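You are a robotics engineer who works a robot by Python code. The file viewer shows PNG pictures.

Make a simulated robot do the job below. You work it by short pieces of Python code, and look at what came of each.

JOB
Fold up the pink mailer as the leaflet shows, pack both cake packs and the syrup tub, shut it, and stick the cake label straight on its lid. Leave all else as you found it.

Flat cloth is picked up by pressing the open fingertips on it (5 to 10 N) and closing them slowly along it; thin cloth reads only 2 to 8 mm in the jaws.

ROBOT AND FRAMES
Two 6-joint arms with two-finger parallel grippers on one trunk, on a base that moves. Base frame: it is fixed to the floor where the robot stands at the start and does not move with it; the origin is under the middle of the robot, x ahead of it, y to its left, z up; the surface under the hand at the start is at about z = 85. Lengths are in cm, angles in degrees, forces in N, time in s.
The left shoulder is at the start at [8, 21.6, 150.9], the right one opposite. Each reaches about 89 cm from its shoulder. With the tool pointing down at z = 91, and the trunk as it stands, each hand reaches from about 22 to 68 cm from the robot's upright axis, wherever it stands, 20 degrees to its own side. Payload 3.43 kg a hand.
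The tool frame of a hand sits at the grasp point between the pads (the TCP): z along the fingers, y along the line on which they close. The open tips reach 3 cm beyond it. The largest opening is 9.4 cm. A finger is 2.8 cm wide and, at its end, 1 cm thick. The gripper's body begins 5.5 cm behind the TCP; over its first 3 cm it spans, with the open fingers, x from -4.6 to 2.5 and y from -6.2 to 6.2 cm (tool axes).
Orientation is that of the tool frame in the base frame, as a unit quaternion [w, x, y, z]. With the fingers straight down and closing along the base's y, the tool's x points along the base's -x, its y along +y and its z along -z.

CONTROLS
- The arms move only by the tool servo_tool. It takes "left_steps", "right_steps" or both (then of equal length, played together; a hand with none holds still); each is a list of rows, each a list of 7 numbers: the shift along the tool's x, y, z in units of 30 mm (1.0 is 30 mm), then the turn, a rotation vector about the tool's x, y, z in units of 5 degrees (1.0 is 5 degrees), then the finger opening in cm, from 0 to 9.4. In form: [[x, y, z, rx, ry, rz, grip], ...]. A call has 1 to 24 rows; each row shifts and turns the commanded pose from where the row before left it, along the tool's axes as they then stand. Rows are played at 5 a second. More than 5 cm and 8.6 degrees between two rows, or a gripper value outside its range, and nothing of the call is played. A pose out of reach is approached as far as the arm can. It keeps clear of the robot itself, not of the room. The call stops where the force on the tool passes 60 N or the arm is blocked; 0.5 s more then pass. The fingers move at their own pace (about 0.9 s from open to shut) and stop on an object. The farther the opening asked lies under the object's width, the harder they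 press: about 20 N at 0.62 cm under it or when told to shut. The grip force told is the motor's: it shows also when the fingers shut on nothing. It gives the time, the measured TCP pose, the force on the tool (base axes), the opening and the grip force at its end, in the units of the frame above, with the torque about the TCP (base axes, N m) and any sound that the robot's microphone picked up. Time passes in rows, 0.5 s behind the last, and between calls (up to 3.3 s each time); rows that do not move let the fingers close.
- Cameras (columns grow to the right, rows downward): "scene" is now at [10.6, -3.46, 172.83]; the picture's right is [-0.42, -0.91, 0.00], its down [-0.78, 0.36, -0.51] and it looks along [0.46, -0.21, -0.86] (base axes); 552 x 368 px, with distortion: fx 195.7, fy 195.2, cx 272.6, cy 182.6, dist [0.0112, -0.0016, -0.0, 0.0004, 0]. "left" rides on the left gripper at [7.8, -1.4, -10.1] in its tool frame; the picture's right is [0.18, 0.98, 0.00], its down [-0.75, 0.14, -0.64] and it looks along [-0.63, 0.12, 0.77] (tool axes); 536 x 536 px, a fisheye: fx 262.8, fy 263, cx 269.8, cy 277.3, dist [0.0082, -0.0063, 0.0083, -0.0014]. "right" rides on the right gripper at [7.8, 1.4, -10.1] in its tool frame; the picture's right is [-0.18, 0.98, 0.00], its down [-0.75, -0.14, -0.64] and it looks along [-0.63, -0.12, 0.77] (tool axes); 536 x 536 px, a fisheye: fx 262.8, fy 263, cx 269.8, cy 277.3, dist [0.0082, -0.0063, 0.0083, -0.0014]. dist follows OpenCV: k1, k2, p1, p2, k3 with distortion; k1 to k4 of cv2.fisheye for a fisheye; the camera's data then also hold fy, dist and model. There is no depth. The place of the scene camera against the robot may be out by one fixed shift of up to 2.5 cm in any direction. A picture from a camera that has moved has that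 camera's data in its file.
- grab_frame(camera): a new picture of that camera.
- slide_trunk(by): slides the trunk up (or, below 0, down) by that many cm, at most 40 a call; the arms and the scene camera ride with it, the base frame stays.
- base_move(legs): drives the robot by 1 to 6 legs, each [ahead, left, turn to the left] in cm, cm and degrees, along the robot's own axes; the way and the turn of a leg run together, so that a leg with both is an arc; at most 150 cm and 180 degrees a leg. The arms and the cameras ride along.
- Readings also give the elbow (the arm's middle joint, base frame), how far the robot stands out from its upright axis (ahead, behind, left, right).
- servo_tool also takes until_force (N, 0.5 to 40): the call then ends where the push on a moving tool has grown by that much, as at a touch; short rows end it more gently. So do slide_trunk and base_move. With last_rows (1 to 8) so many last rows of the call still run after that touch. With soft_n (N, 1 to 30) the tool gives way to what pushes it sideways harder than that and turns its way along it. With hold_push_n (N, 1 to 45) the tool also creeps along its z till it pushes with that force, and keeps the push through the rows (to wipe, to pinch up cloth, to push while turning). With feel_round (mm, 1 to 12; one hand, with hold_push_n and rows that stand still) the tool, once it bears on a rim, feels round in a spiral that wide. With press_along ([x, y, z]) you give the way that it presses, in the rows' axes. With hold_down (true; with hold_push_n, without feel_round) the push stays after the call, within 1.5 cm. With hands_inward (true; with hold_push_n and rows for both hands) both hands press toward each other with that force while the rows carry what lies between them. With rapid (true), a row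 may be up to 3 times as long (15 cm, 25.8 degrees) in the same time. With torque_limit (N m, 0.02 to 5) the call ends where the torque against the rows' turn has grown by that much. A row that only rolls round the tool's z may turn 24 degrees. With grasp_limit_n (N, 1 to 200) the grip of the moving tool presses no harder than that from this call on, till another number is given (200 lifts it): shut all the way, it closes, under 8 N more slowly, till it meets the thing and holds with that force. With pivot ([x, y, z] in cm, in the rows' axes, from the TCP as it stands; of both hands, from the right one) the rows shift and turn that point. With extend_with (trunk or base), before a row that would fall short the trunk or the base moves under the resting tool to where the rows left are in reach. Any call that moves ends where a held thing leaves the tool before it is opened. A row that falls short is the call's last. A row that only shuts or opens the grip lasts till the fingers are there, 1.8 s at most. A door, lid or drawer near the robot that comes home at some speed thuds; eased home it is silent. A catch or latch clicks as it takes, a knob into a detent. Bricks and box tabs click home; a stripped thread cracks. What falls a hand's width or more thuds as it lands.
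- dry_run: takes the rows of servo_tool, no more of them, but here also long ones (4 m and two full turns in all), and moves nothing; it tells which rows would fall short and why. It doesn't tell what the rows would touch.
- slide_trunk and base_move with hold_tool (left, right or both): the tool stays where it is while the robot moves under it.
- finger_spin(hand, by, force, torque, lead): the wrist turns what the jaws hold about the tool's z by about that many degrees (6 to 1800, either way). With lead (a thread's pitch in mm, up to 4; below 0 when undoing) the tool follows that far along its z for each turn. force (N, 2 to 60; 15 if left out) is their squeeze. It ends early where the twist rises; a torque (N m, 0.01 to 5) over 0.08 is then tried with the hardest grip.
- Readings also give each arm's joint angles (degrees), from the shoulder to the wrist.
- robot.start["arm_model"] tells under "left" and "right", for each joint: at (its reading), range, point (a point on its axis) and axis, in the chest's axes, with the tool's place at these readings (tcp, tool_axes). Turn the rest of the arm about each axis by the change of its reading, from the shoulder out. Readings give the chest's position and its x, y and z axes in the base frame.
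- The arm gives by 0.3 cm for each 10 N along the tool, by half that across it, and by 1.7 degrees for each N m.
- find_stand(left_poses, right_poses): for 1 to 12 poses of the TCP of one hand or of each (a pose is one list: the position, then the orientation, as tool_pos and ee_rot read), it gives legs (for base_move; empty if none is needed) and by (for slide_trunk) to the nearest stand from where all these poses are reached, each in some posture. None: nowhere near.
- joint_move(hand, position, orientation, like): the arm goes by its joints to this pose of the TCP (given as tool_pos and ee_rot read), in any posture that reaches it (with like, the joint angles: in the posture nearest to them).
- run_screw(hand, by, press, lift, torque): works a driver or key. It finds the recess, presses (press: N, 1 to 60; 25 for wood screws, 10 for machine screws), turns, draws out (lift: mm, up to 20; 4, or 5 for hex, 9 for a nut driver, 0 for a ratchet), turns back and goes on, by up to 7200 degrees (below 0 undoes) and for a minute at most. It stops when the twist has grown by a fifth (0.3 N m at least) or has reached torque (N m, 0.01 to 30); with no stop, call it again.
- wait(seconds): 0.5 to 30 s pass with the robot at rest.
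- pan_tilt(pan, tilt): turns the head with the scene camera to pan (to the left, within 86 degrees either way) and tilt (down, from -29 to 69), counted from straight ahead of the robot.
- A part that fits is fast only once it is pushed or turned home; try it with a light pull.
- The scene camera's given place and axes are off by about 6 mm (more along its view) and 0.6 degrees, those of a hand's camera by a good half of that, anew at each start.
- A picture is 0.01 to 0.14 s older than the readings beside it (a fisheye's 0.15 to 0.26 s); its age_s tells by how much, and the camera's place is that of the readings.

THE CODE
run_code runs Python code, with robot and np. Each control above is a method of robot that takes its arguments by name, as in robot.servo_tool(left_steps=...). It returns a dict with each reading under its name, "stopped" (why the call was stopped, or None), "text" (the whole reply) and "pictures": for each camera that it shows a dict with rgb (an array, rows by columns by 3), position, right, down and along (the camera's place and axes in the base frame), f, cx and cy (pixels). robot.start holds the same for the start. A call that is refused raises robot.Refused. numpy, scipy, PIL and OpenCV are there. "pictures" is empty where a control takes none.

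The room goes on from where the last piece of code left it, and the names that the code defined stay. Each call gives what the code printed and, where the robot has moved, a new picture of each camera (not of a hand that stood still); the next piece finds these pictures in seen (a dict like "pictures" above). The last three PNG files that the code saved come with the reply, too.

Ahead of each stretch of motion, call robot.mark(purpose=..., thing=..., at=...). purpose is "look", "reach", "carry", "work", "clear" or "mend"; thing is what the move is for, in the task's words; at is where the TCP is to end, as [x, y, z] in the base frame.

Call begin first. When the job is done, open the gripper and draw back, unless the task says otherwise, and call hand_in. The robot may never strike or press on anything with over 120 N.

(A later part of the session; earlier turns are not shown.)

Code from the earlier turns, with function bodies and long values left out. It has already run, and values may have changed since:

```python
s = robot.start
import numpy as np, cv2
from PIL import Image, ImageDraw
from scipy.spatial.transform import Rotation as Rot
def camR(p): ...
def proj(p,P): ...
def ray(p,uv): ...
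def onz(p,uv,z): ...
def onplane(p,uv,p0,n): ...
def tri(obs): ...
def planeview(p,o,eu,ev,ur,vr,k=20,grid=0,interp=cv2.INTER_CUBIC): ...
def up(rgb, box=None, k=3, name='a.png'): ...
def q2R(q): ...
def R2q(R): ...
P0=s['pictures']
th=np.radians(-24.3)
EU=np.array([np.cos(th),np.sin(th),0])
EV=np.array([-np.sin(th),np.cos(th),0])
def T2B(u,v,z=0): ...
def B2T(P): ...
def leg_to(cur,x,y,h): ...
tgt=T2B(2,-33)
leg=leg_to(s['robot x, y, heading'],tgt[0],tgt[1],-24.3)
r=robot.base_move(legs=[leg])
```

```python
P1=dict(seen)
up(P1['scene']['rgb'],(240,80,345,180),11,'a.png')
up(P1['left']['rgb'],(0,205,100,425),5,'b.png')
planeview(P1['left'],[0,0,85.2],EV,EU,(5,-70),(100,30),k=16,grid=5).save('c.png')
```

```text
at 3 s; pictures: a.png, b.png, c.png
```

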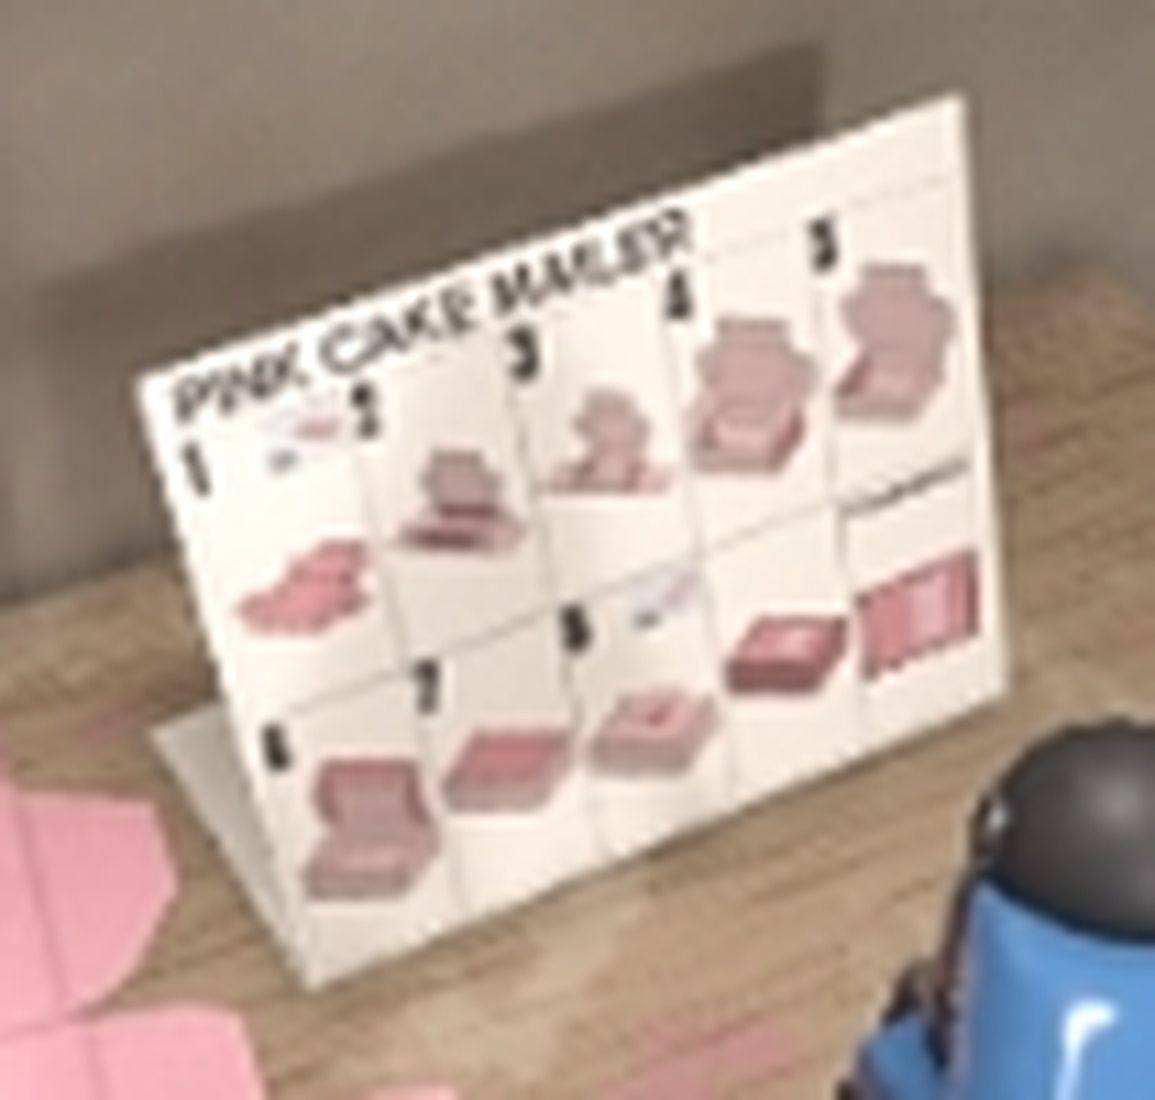

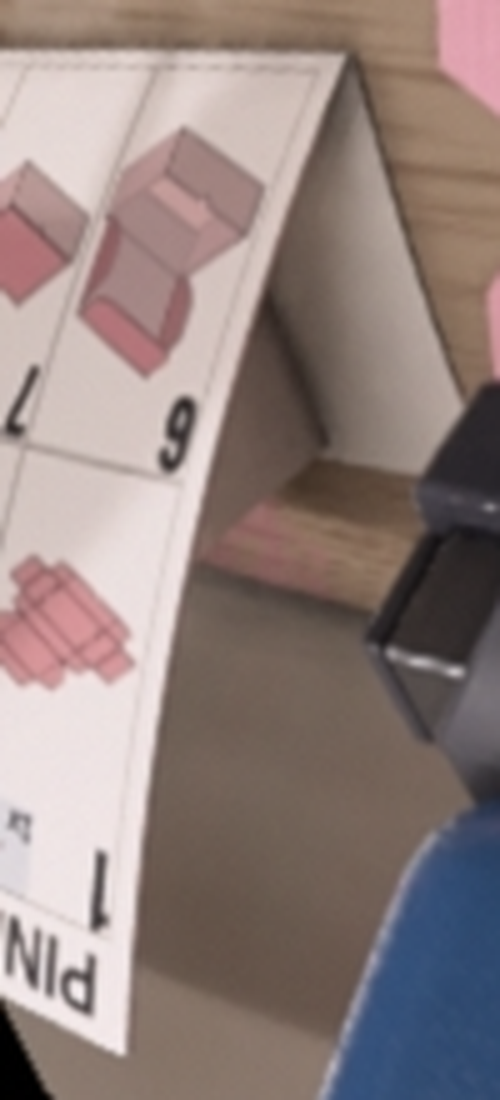

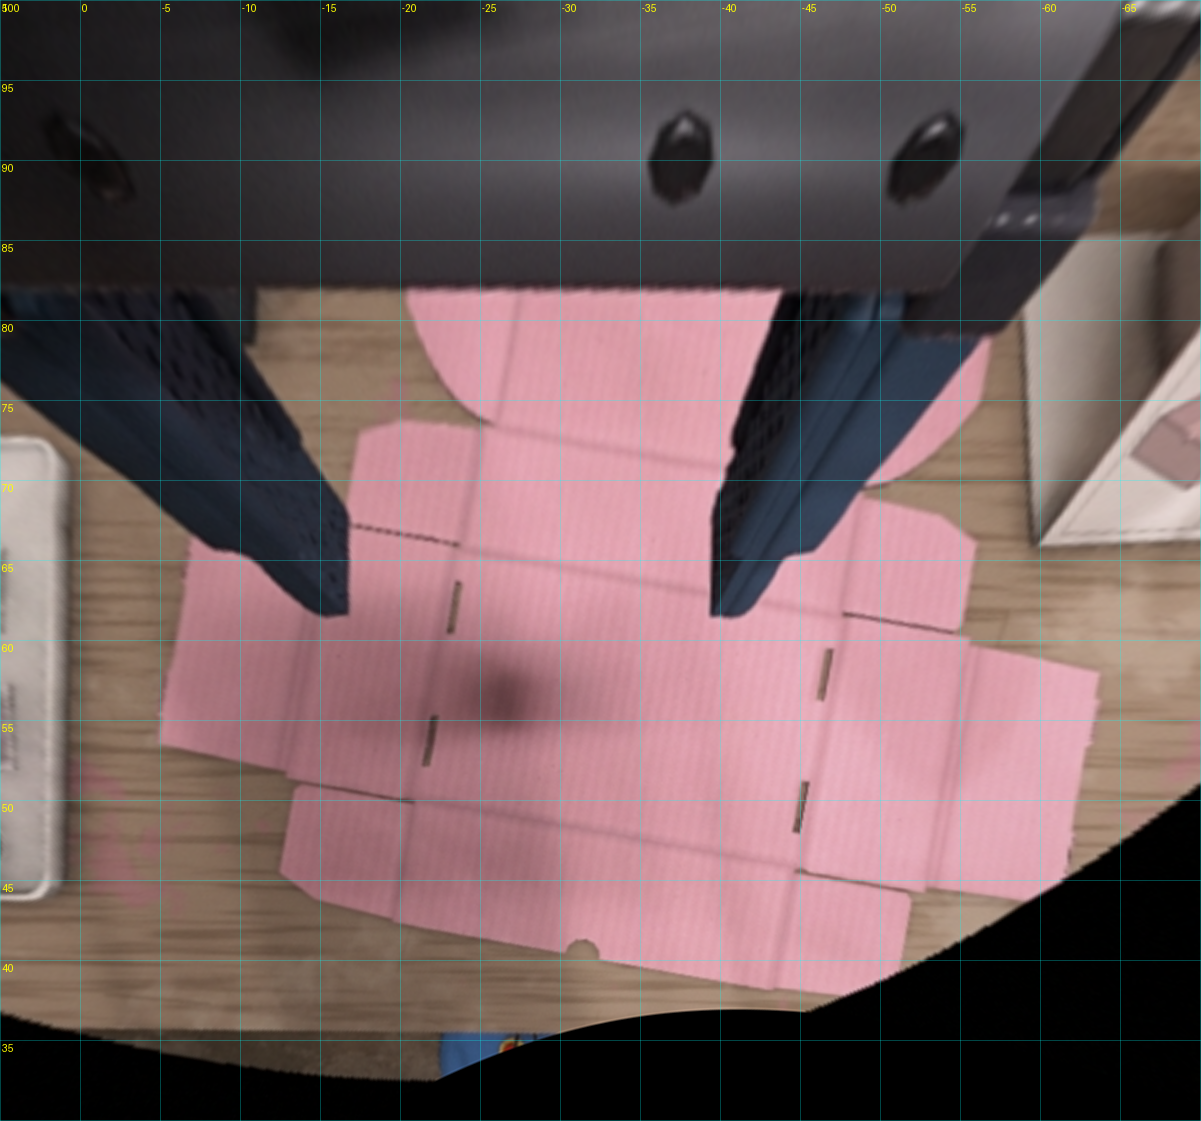

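```python
open('mot.py','w').write('''
from scipy.spatial.transform import Slerp
class St: pass
S=St(); S.r=None; S.cmd={}; S.grip={}; S.log=[]
def Rz(d): return Rot.from_euler('z',d,degrees=True).as_matrix()
def Rx(d): return Rot.from_euler('x',d,degrees=True).as_matrix()
def Ry(d): return Rot.from_euler('y',d,degrees=True).as_matrix()
RDOWN=np.array([[-1.,0,0],[0,1,0],[0,0,-1]])
class Frame:
    def __init__(s,o,deg): s.o=np.array(o,float); s.deg=deg; s.R=Rz(deg)
    def P(s,p): return s.o+np.asarray(p,float)@s.R.T
    def inv(s,P): return (np.asarray(P,float)-s.o)@s.R
    def pose(s,p,R): return (s.P(p),s.R@R)
def meas(h,r=None):
    r=r or S.r; return np.array(r[h+'_tool_pos'],float),q2R(r[h+'_ee_rot'])
def sync(h=None):
    for hh in ([h] if h else ['left','right']): S.cmd[hh]=meas(hh)
def ang(Ra,Rb): return np.degrees(np.linalg.norm(Rot.from_matrix(Ra.T@Rb).as_rotvec()))
def interp(a,b,t):
    return (a[0]+(b[0]-a[0])*t, a[1]@Rot.from_rotvec(Rot.from_matrix(a[1].T@b[1]).as_rotvec()*t).as_matrix())
def seg(a,b,g0,g1,step=3.5,rstep=7.5,n=None):
    n=n or max(1,int(np.ceil(max(np.linalg.norm(b[0]-a[0])/step,ang(a[1],b[1])/rstep)-1e-6)))
    return [interp(a,b,(i+1)/n)+(g1,) for i in range(n)]
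def path(h,wps,step=3.5,rstep=7.5):
    """wps: list of (pos,R,grip[,n]) in base frame"""
    a=S.cmd[h];g=S.grip[h];out=[]
    for w in wps:
        b=(np.asarray(w[0],float),w[1]);g1=g if w[2] is None else w[2]
        out+=seg(a,b,g,g1,step,rstep,w[3] if len(w)>3 else None);a=b;g=g1
    return out
def rows_of(start,poses):
    a=start;rows=[]
    for p,R,g in poses:
        d=a[1].T@(p-a[0])/3.0; w=np.degrees(Rot.from_matrix(a[1].T@R).as_rotvec())/5
        rows.append([float(x) for x in d]+[float(x) for x in w]+[float(np.clip(g,0,9.4))]);a=(p,R)
    return rows
def pad(h,ps,n):
    last=ps[-1] if ps else S.cmd[h]+(S.grip[h],)
    return list(ps)+[last]*(n-len(ps))
def show(r,F=None,hands=('left','right')):
    F=F or S.F
    print('t',r['time'],'stopped:',r['stopped'])
    for h in hands:
        p,R=meas(h,r);f=F.R.T@np.array(r[h+'_ft_force'])
        print(' ',h,'pos',np.round(F.inv(p),2),'z',np.round(F.R.T@R[:,2],2),'y',np.round(F.R.T@R[:,1],2),'F',np.round(f,1),'M',np.round(F.R.T@np.array(r[h+'_moment']),2),'w',r[h+'_width'],'gf',r[h+'_gripper_force'],'err',np.round(F.R.T@(p-S.cmd[h][0]),2),round(ang(R,S.cmd[h][1]),1),'q',r[h+'_joint angles'])
    known=('time','left_','right_','trunk travel','robot x','stands out','chest','head pan')
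    for l in r['text'].split('\\n'):
        if l.strip() and not l.startswith(known): print('  >',l)
def run(left=None,right=None,quiet=False,**kw):
    ps={h:p for h,p in (('left',left),('right',right)) if p is not None}
    n=max(len(p) for p in ps.values());ps={h:pad(h,p,n) for h,p in ps.items()}
    nc=int(np.ceil(n/24)); sz=int(np.ceil(n/nc))
    for i in range(0,n,sz):
        a={h+'_steps':rows_of(S.cmd[h],p[i:i+sz]) for h,p in ps.items()}
        r=robot.servo_tool(**a,**kw);S.r=r;S.log.append(r)
        for h,p in ps.items():
            e=p[i:i+sz][-1];S.cmd[h]=(e[0],e[1]);S.grip[h]=e[2]
        if r['stopped'] or kw.get('hold_push_n') or kw.get('soft_n'):
            if not quiet: show(r,hands=list(ps))
            for h in ps: sync(h)
            if r['stopped']: return r
        elif i+sz>=n and not quiet: show(r)
    return r
def dry(left=None,right=None):
    ps={h:p for h,p in (('left',left),('right',right)) if p is not None}
    n=max(len(p) for p in ps.values());ps={h:pad(h,p,n) for h,p in ps.items()}
    if n>24:
        idx=np.unique(np.round(np.linspace(0,n-1,24)).astype(int));ps={h:[p[i] for i in idx] for h,p in ps.items()}
    r=robot.dry_run(**{h+'_steps':rows_of(S.cmd[h],p) for h,p in ps.items()});print(r['text']);return r
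''')
exec(open('mot.py').read())
TF=Frame([0,0,0],-24.3); S.F=TF
S.r=r; sync(); S.grip={'left':9.4,'right':9.4}
sc=P1['scene']
print(B2T(onz(sc,(268.4,169.6),85)),B2T(onz(sc,(331.3,142.5),85)))
X,e=tri([(sc,(252.4,114.3)),(P1['left'],(25,415.5)),(P0['scene'],(401,114.5))]);print(B2T(X),e)
Rl=Ry(-52)@RDOWN
print(Rl[:,2])
lookR=path('right',[TF.pose([57,-79,119],Rl)+(9.4,)])
print(len(lookR)); dry(right=lookR)
```

```text
[ 68.23038225 -59.70755747  85.        ] [  70.4797534  -101.61019691   85.        ]
[ 82.59252373 -58.58624485 111.48774671] [0.023879203973579916, 1.29832474384711, 1.2794245175489842]
[ 0.78801075  0.         -0.61566148]
8
every row is in reach
at 3 s; pictures: scene
```

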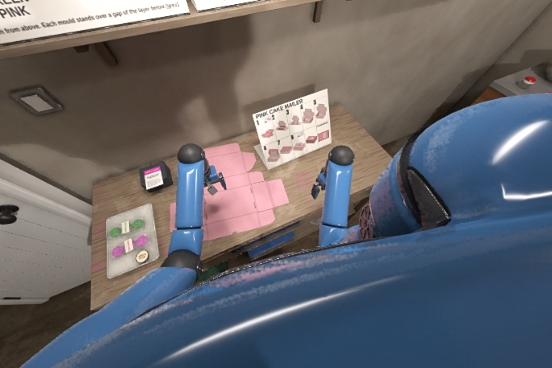

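```python
Rl=Ry(-55)@RDOWN
lookR=path('right',[TF.pose([61,-80,113.5],Rl)+(9.4,)])
robot.mark(purpose='look',thing='leaflet',at=lookR[-1][0].tolist())
r=run(right=lookR)
pl=robot.grab_frame(camera='right')['pictures']['right']
o=TF.P([66.5,-59.9,85]); eu=TF.R@np.array([0.05,-1,0]); eu/=np.linalg.norm(eu); ev=TF.R@np.array([0.5,0.025,0.866])
planeview(pl,o,eu,ev,(-2,45),(32,-2),k=30).save('a.png')
```

```text
t 5.7 stopped: None
  left pos [ 54.89 -30.25 105.62] z [-0. -0. -1.] y [ 0.  1. -0.] F [0.3 0.3 0.3] M [ 0.    0.01 -0.03] w 9.39 gf 0.1 err [-0.18 -0.31 -0.15] 0.1 q [-22.2, 23.0, 0.0, 87.0, 0.0, -110.0, 22.2]
  right pos [ 60.94 -80.45 113.71] z [ 0.82  0.01 -0.58] y [-0.    1.    0.01] F [0.3 0.1 1.1] M [-0.01 -0.05  0.  ] w 9.42 gf 0.0 err [-0.06 -0.45  0.21] 0.5 q [36.6, 13.6, 0.0, 99.4, 32.2, -67.9, -36.4]
  > right joints allow a turn about the tool's z of: [200.0, -130.0]
at 6 s; pictures: scene, right, a.png
```

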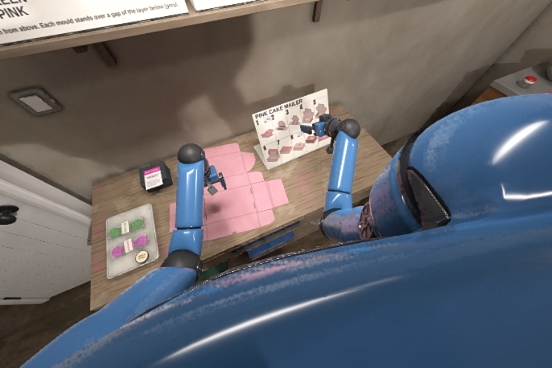

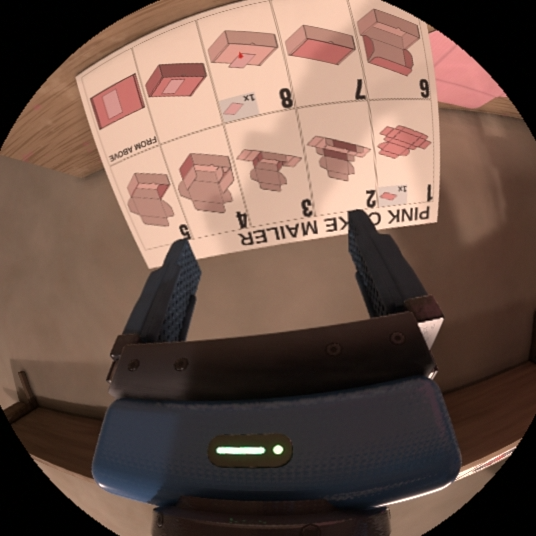

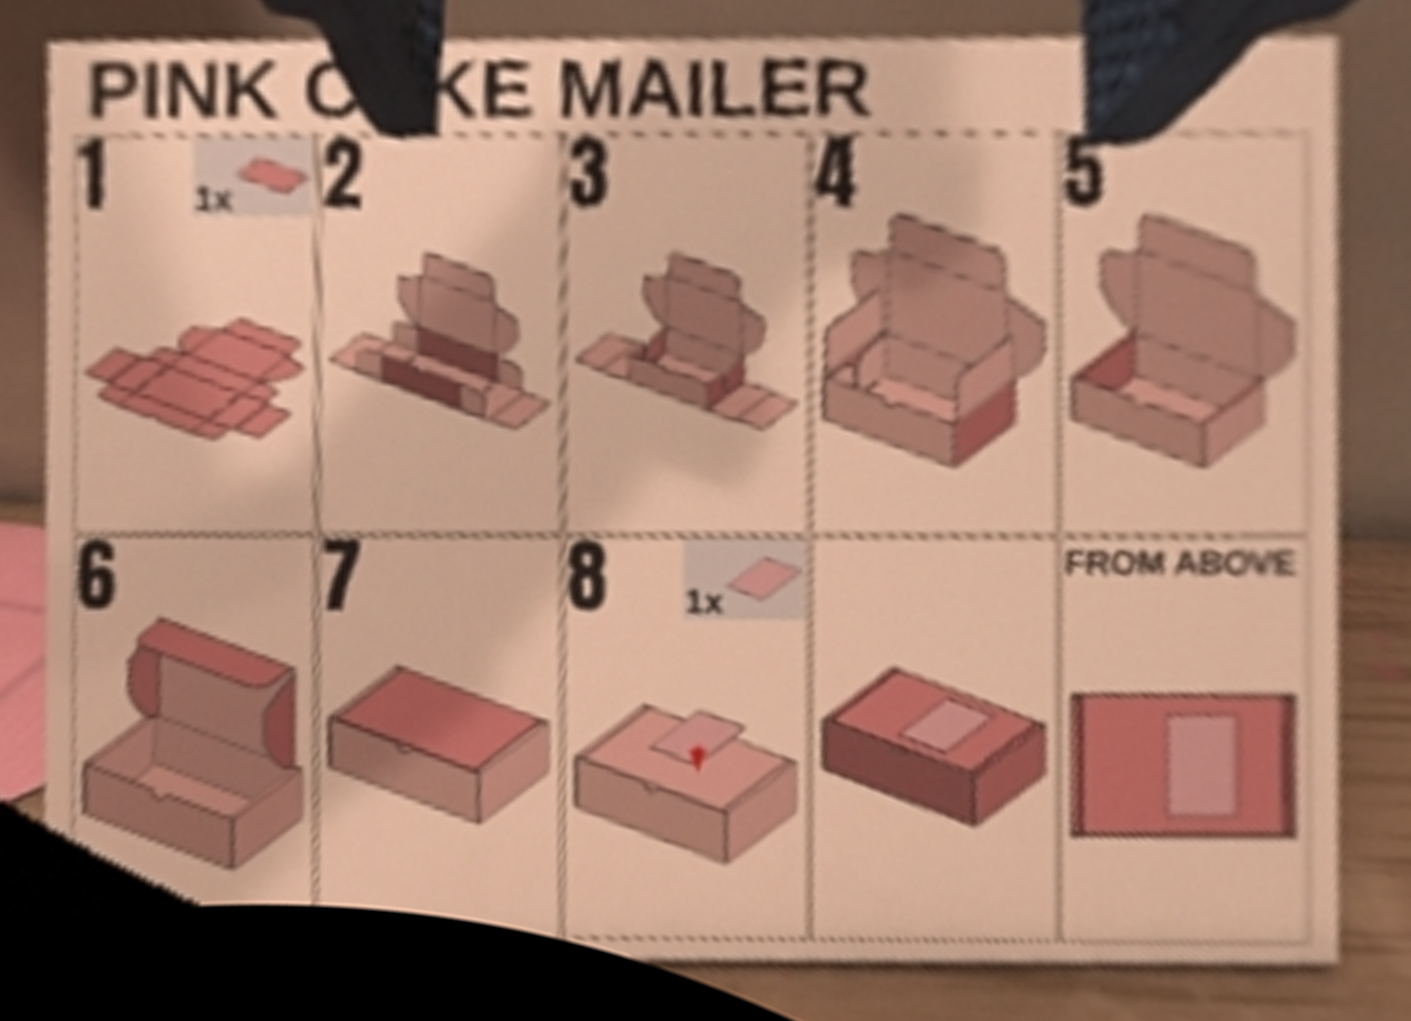

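```python
def avg(cam,n=4):
    ps=[robot.grab_frame(camera=cam)['pictures'][cam] for _ in range(n)]
    p=dict(ps[-1]);p['rgb']=np.mean([q['rgb'].astype(float) for q in ps],0).round().astype(np.uint8);return p
pl=avg('right',4)
planeview(pl,o,eu,ev,(0,42),(27,13),k=42).save('a.png')
planeview(pl,o,eu,ev,(0,42),(14,0),k=42).save('b.png')
PL2=avg('left',4);PS2=avg('scene',4)
planeview(PL2,[0,0,85.2],EV,EU,(0,-68),(85,33),k=22,grid=5).save('c.png')
print(PL2['position'],P1['left']['position'])
```

```text
[ 30.06 -48.26 115.94] [ 30.11 -48.04 115.96]
at 6 s; pictures: a.png, b.png, c.png
```

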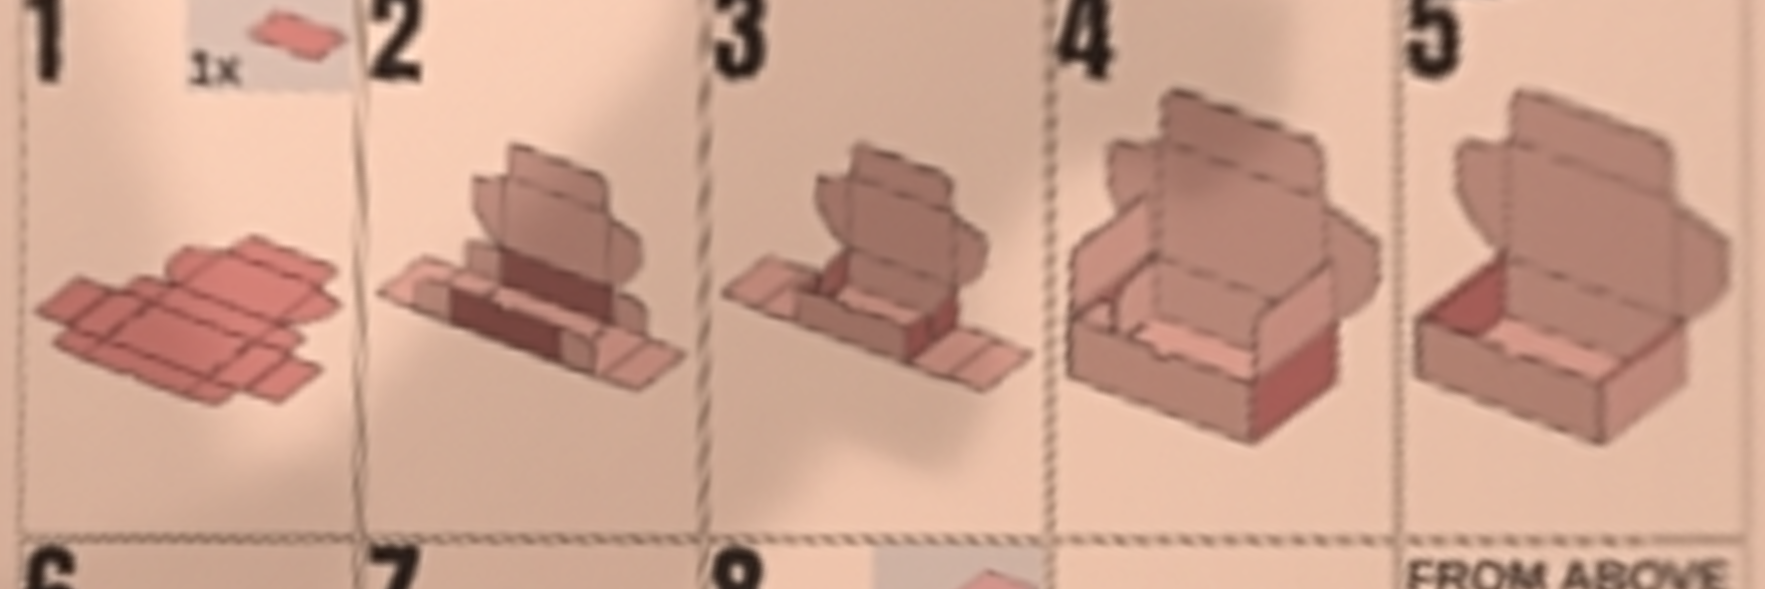

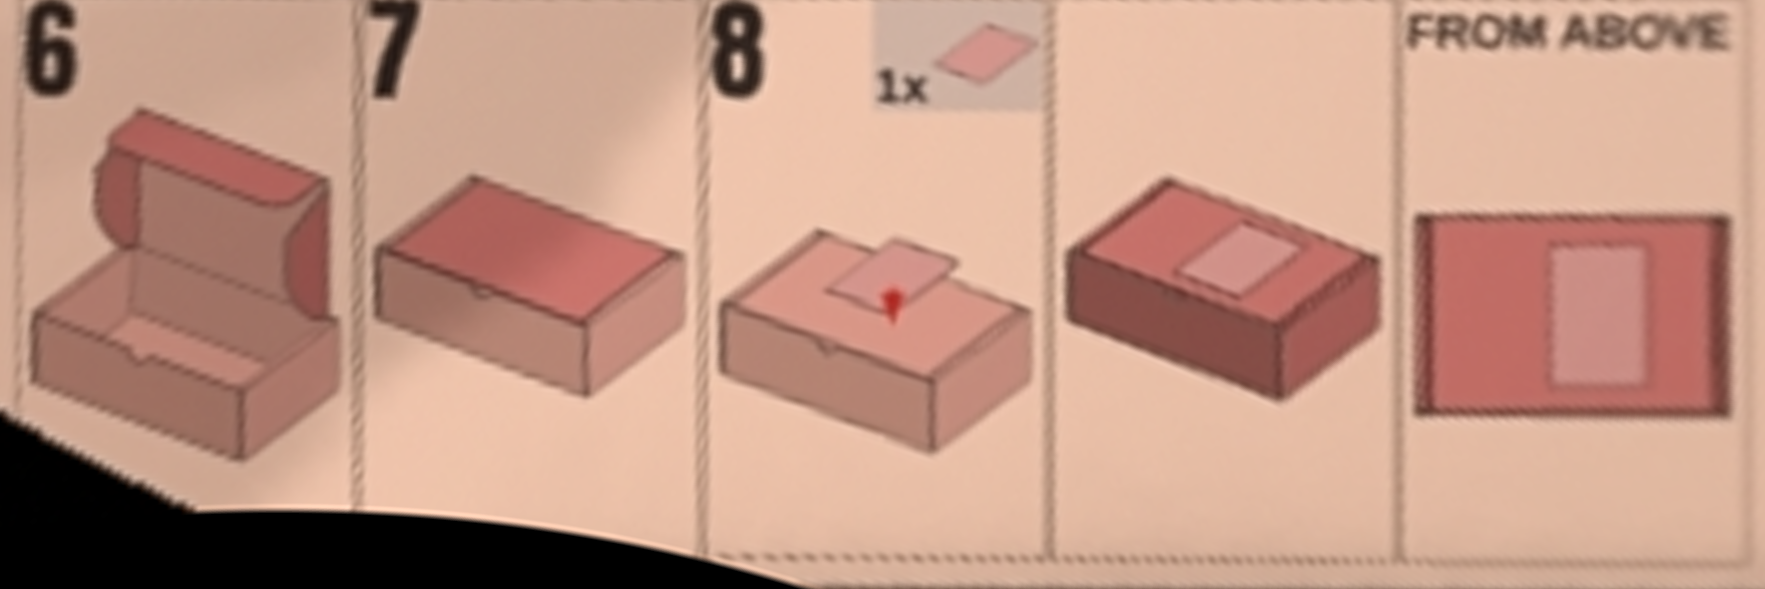

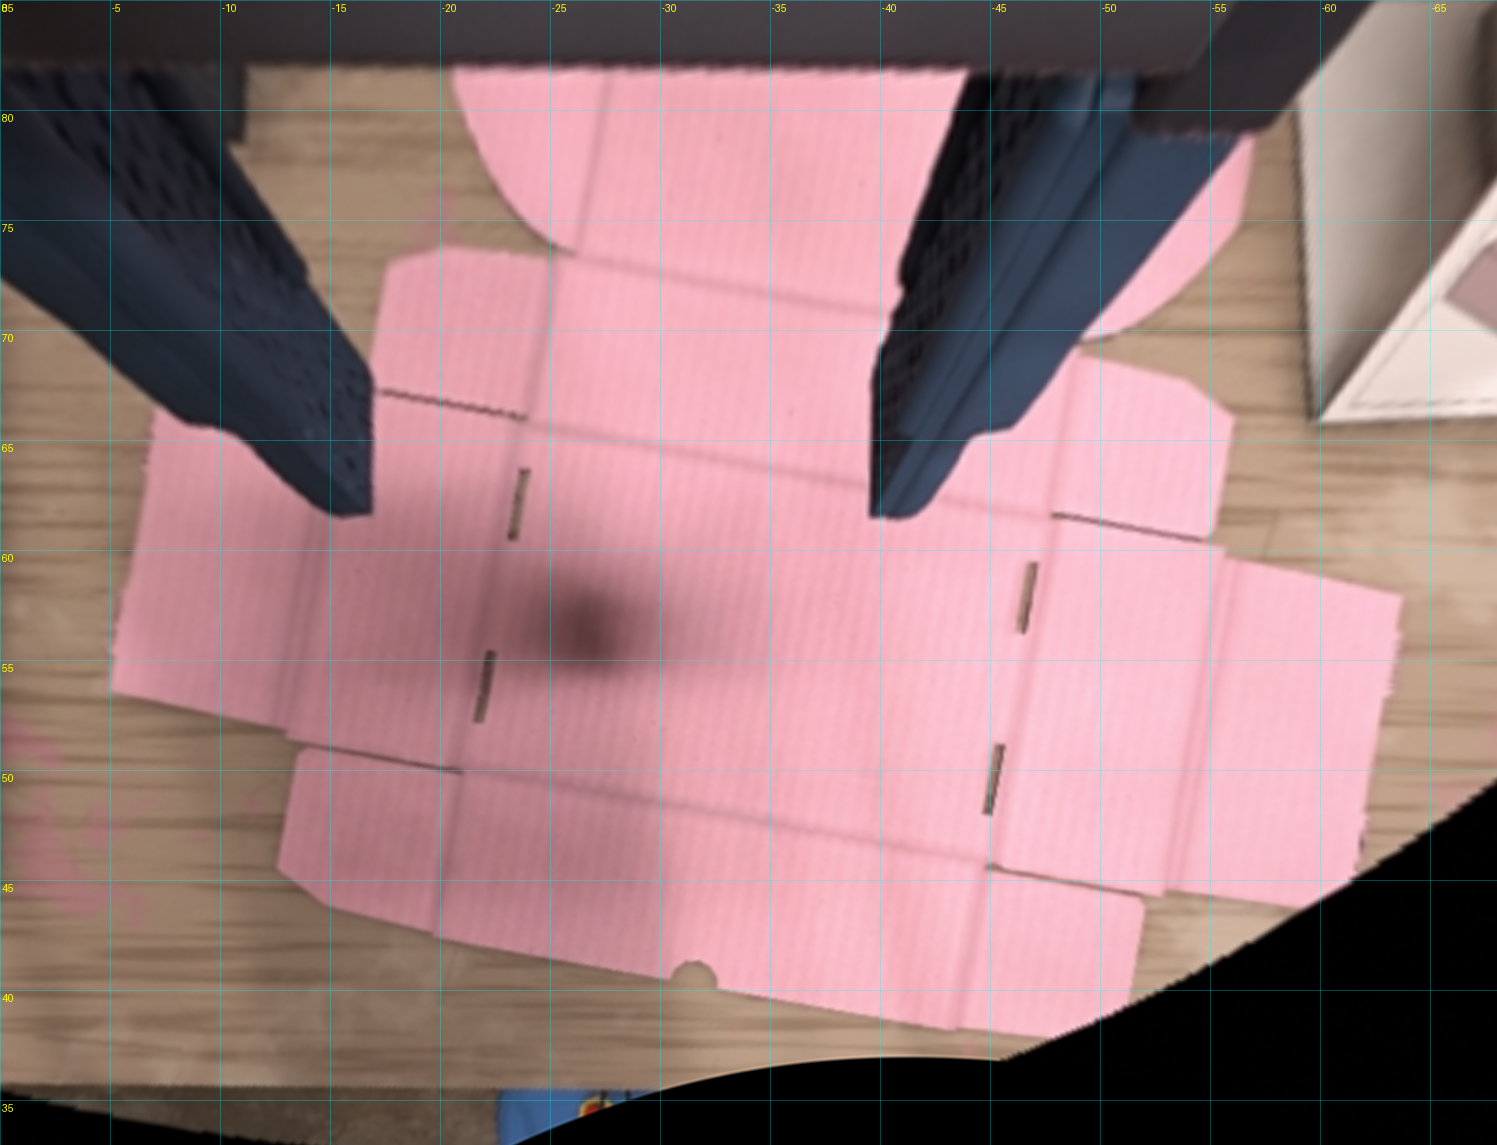

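```python
BF=Frame(TF.P([55.8,-34.35,85]),-24.3-10.1)
def top(p,F,z=0.2,xr=(42,-20),yr=(34,-34),k=20,grid=5):
    return planeview(p,F.P([0,0,z]),F.R[:,1],F.R[:,0],yr,xr,k=k,grid=grid)
top(PL2,BF).save('a.png')
top(P1['right'],BF).save('b.png')
top(P0['right'],BF).save('c.png')
```

```text
at 6 s; pictures: a.png, b.png, c.png
```

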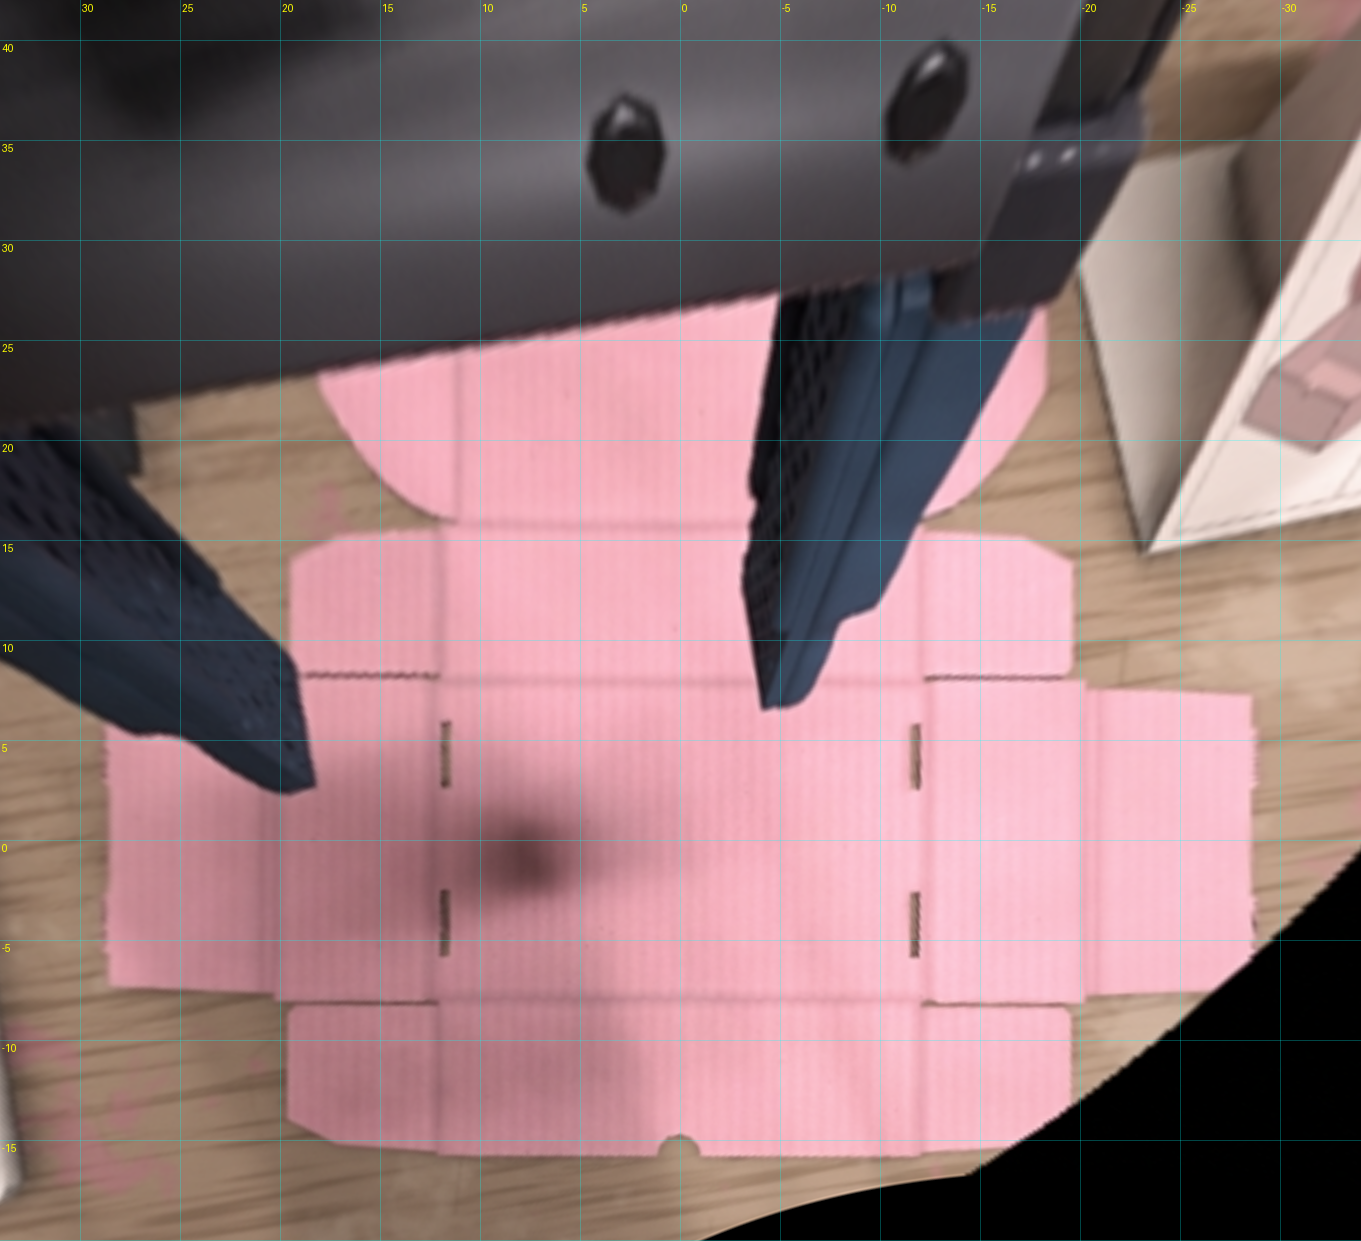

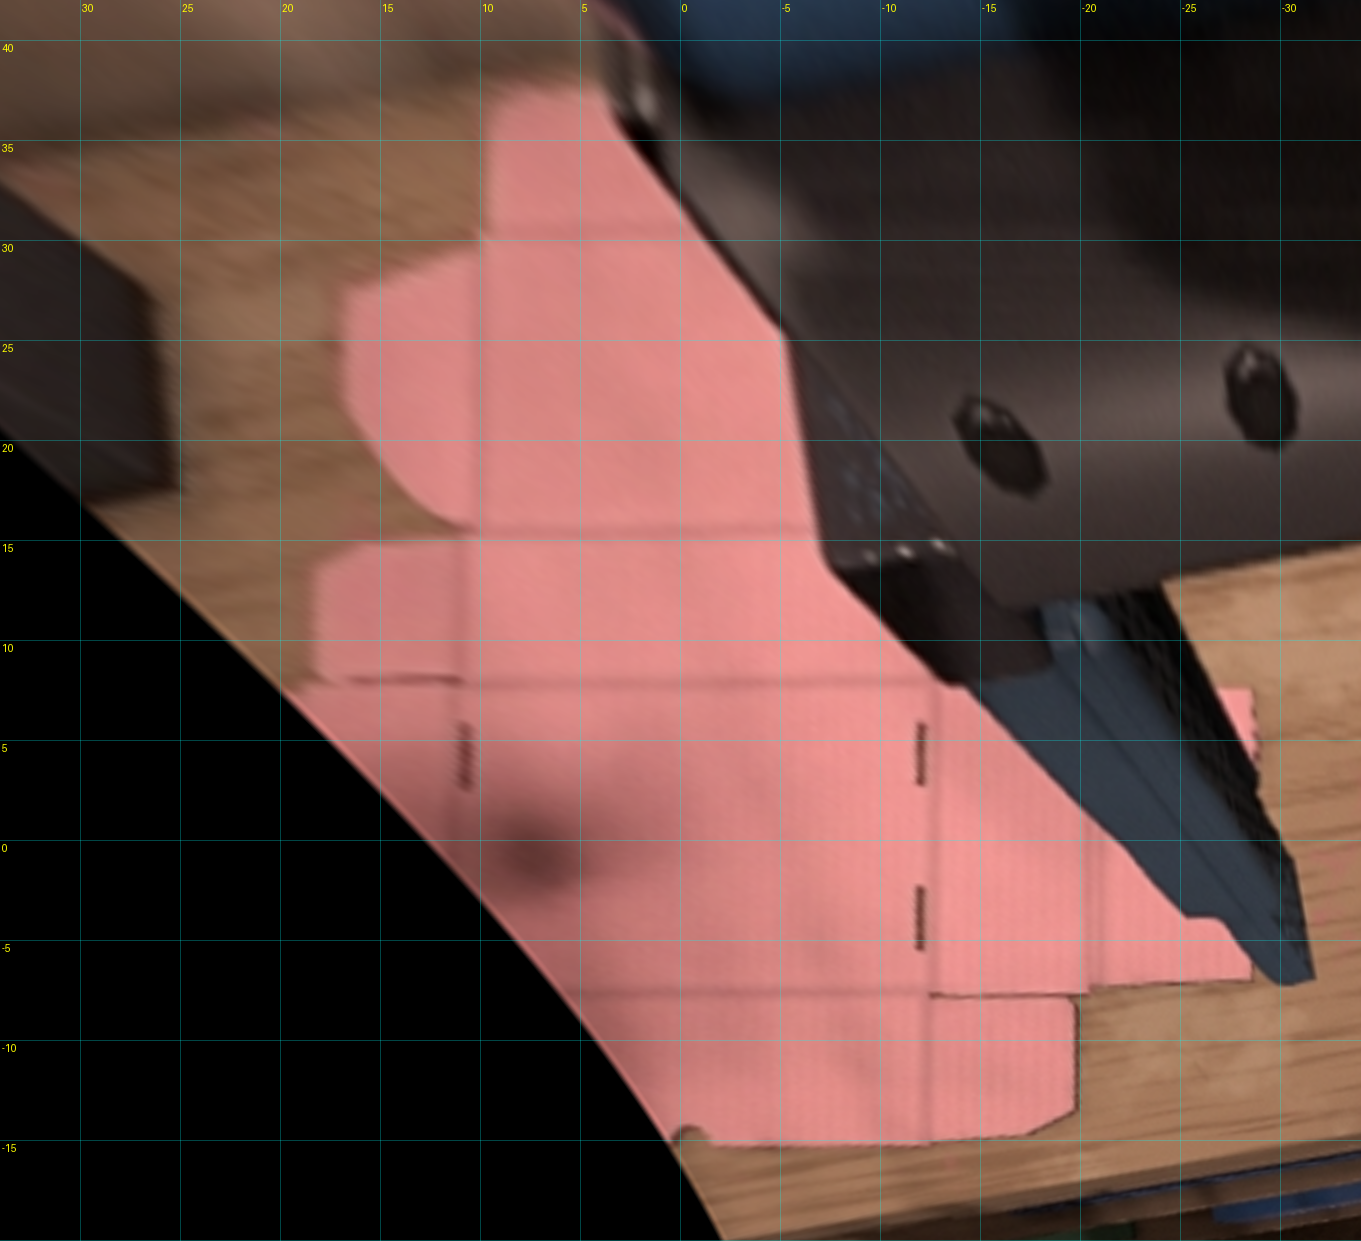

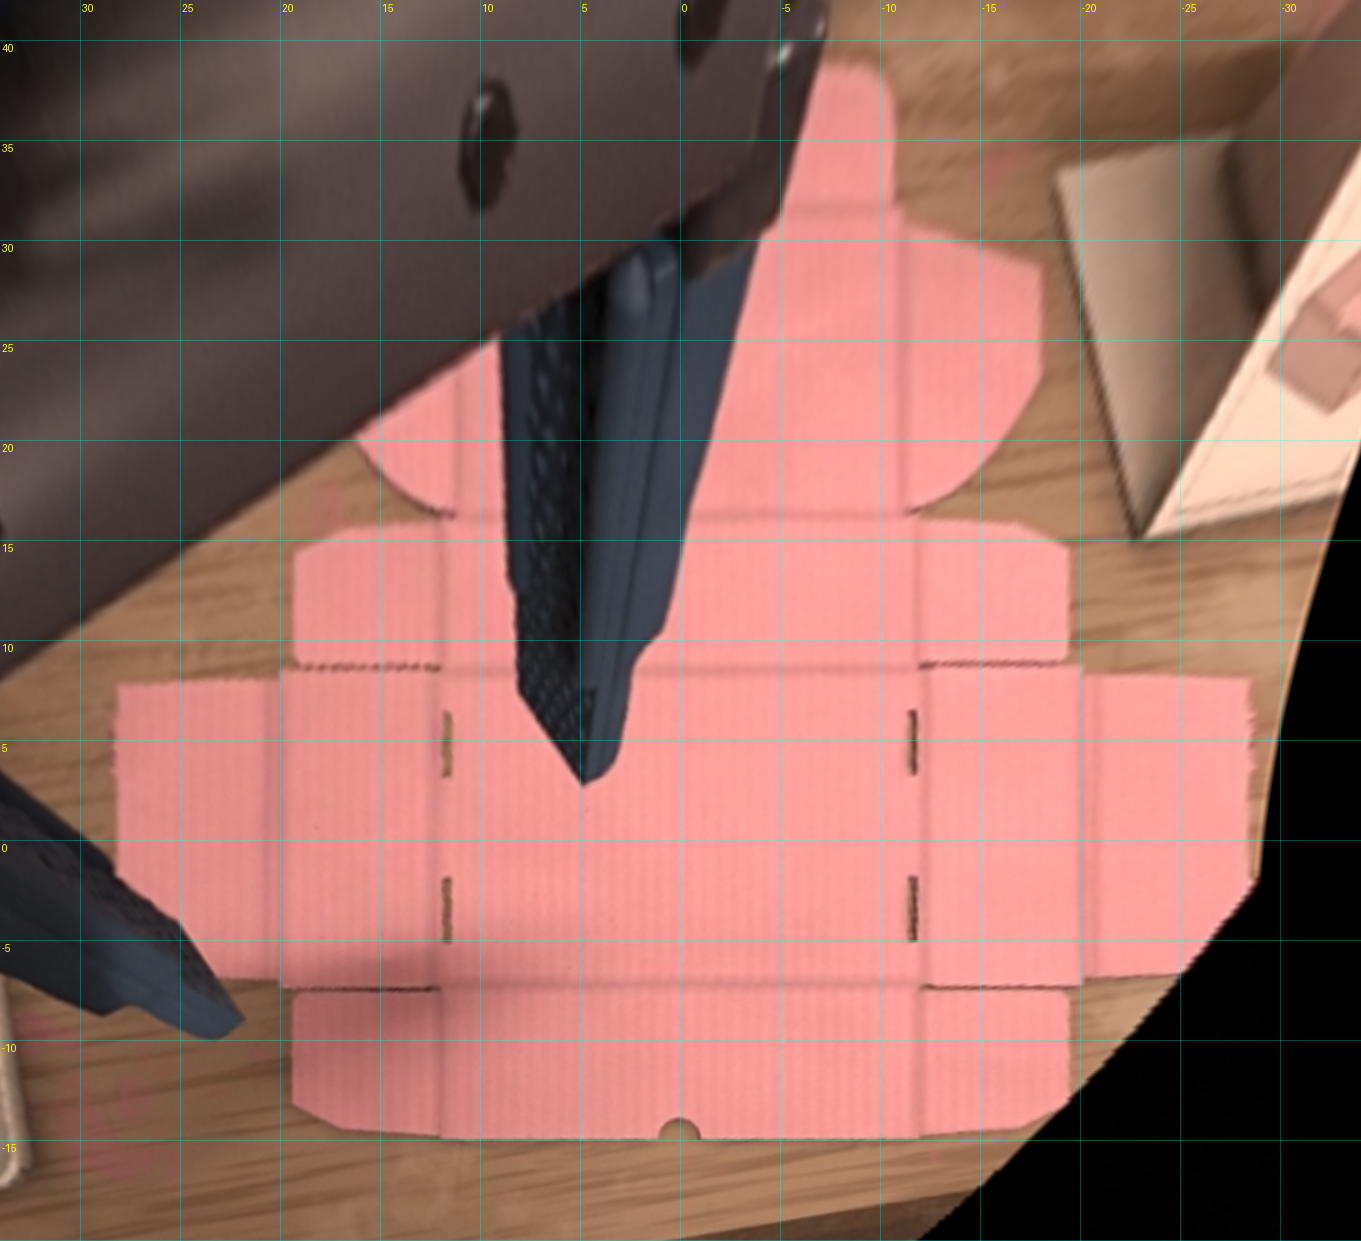

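```python
def toolcam(p,h,r):
    t,R=meas(h,r);q=dict(p);q['position']=R.T@(np.asarray(p['position'])-t)
    for k in ('right','down','along'): q[k]=R.T@np.asarray(p[k])
    return q
tc=toolcam(PL2,'left',S.r);print(tc['position'],tc['along'])
a=planeview(tc,[0,-4.7,0],[1,0,0],[0,0,1],(-4,4),(-7,5),k=60,grid=1)
b=planeview(tc,[0,4.7,0],[1,0,0],[0,0,1],(-4,4),(-7,5),k=60,grid=1)
im=Image.new('RGB',(a.width*2,a.height));im.paste(a,(0,0));im.paste(b,(a.width,0));im.save('a.png')
planeview(tc,[1.0,0,0],[0,1,0],[0,0,1],(-9,9),(-7,5),k=60,grid=1).save('b.png')
up(PL2['rgb'],(60,180,460,380),4,'c.png')
```

```text
[  7.65133276  -1.39203945 -10.30447151] [-0.63227756  0.12035726  0.76531435]
at 6 s; pictures: a.png, b.png, c.png
```

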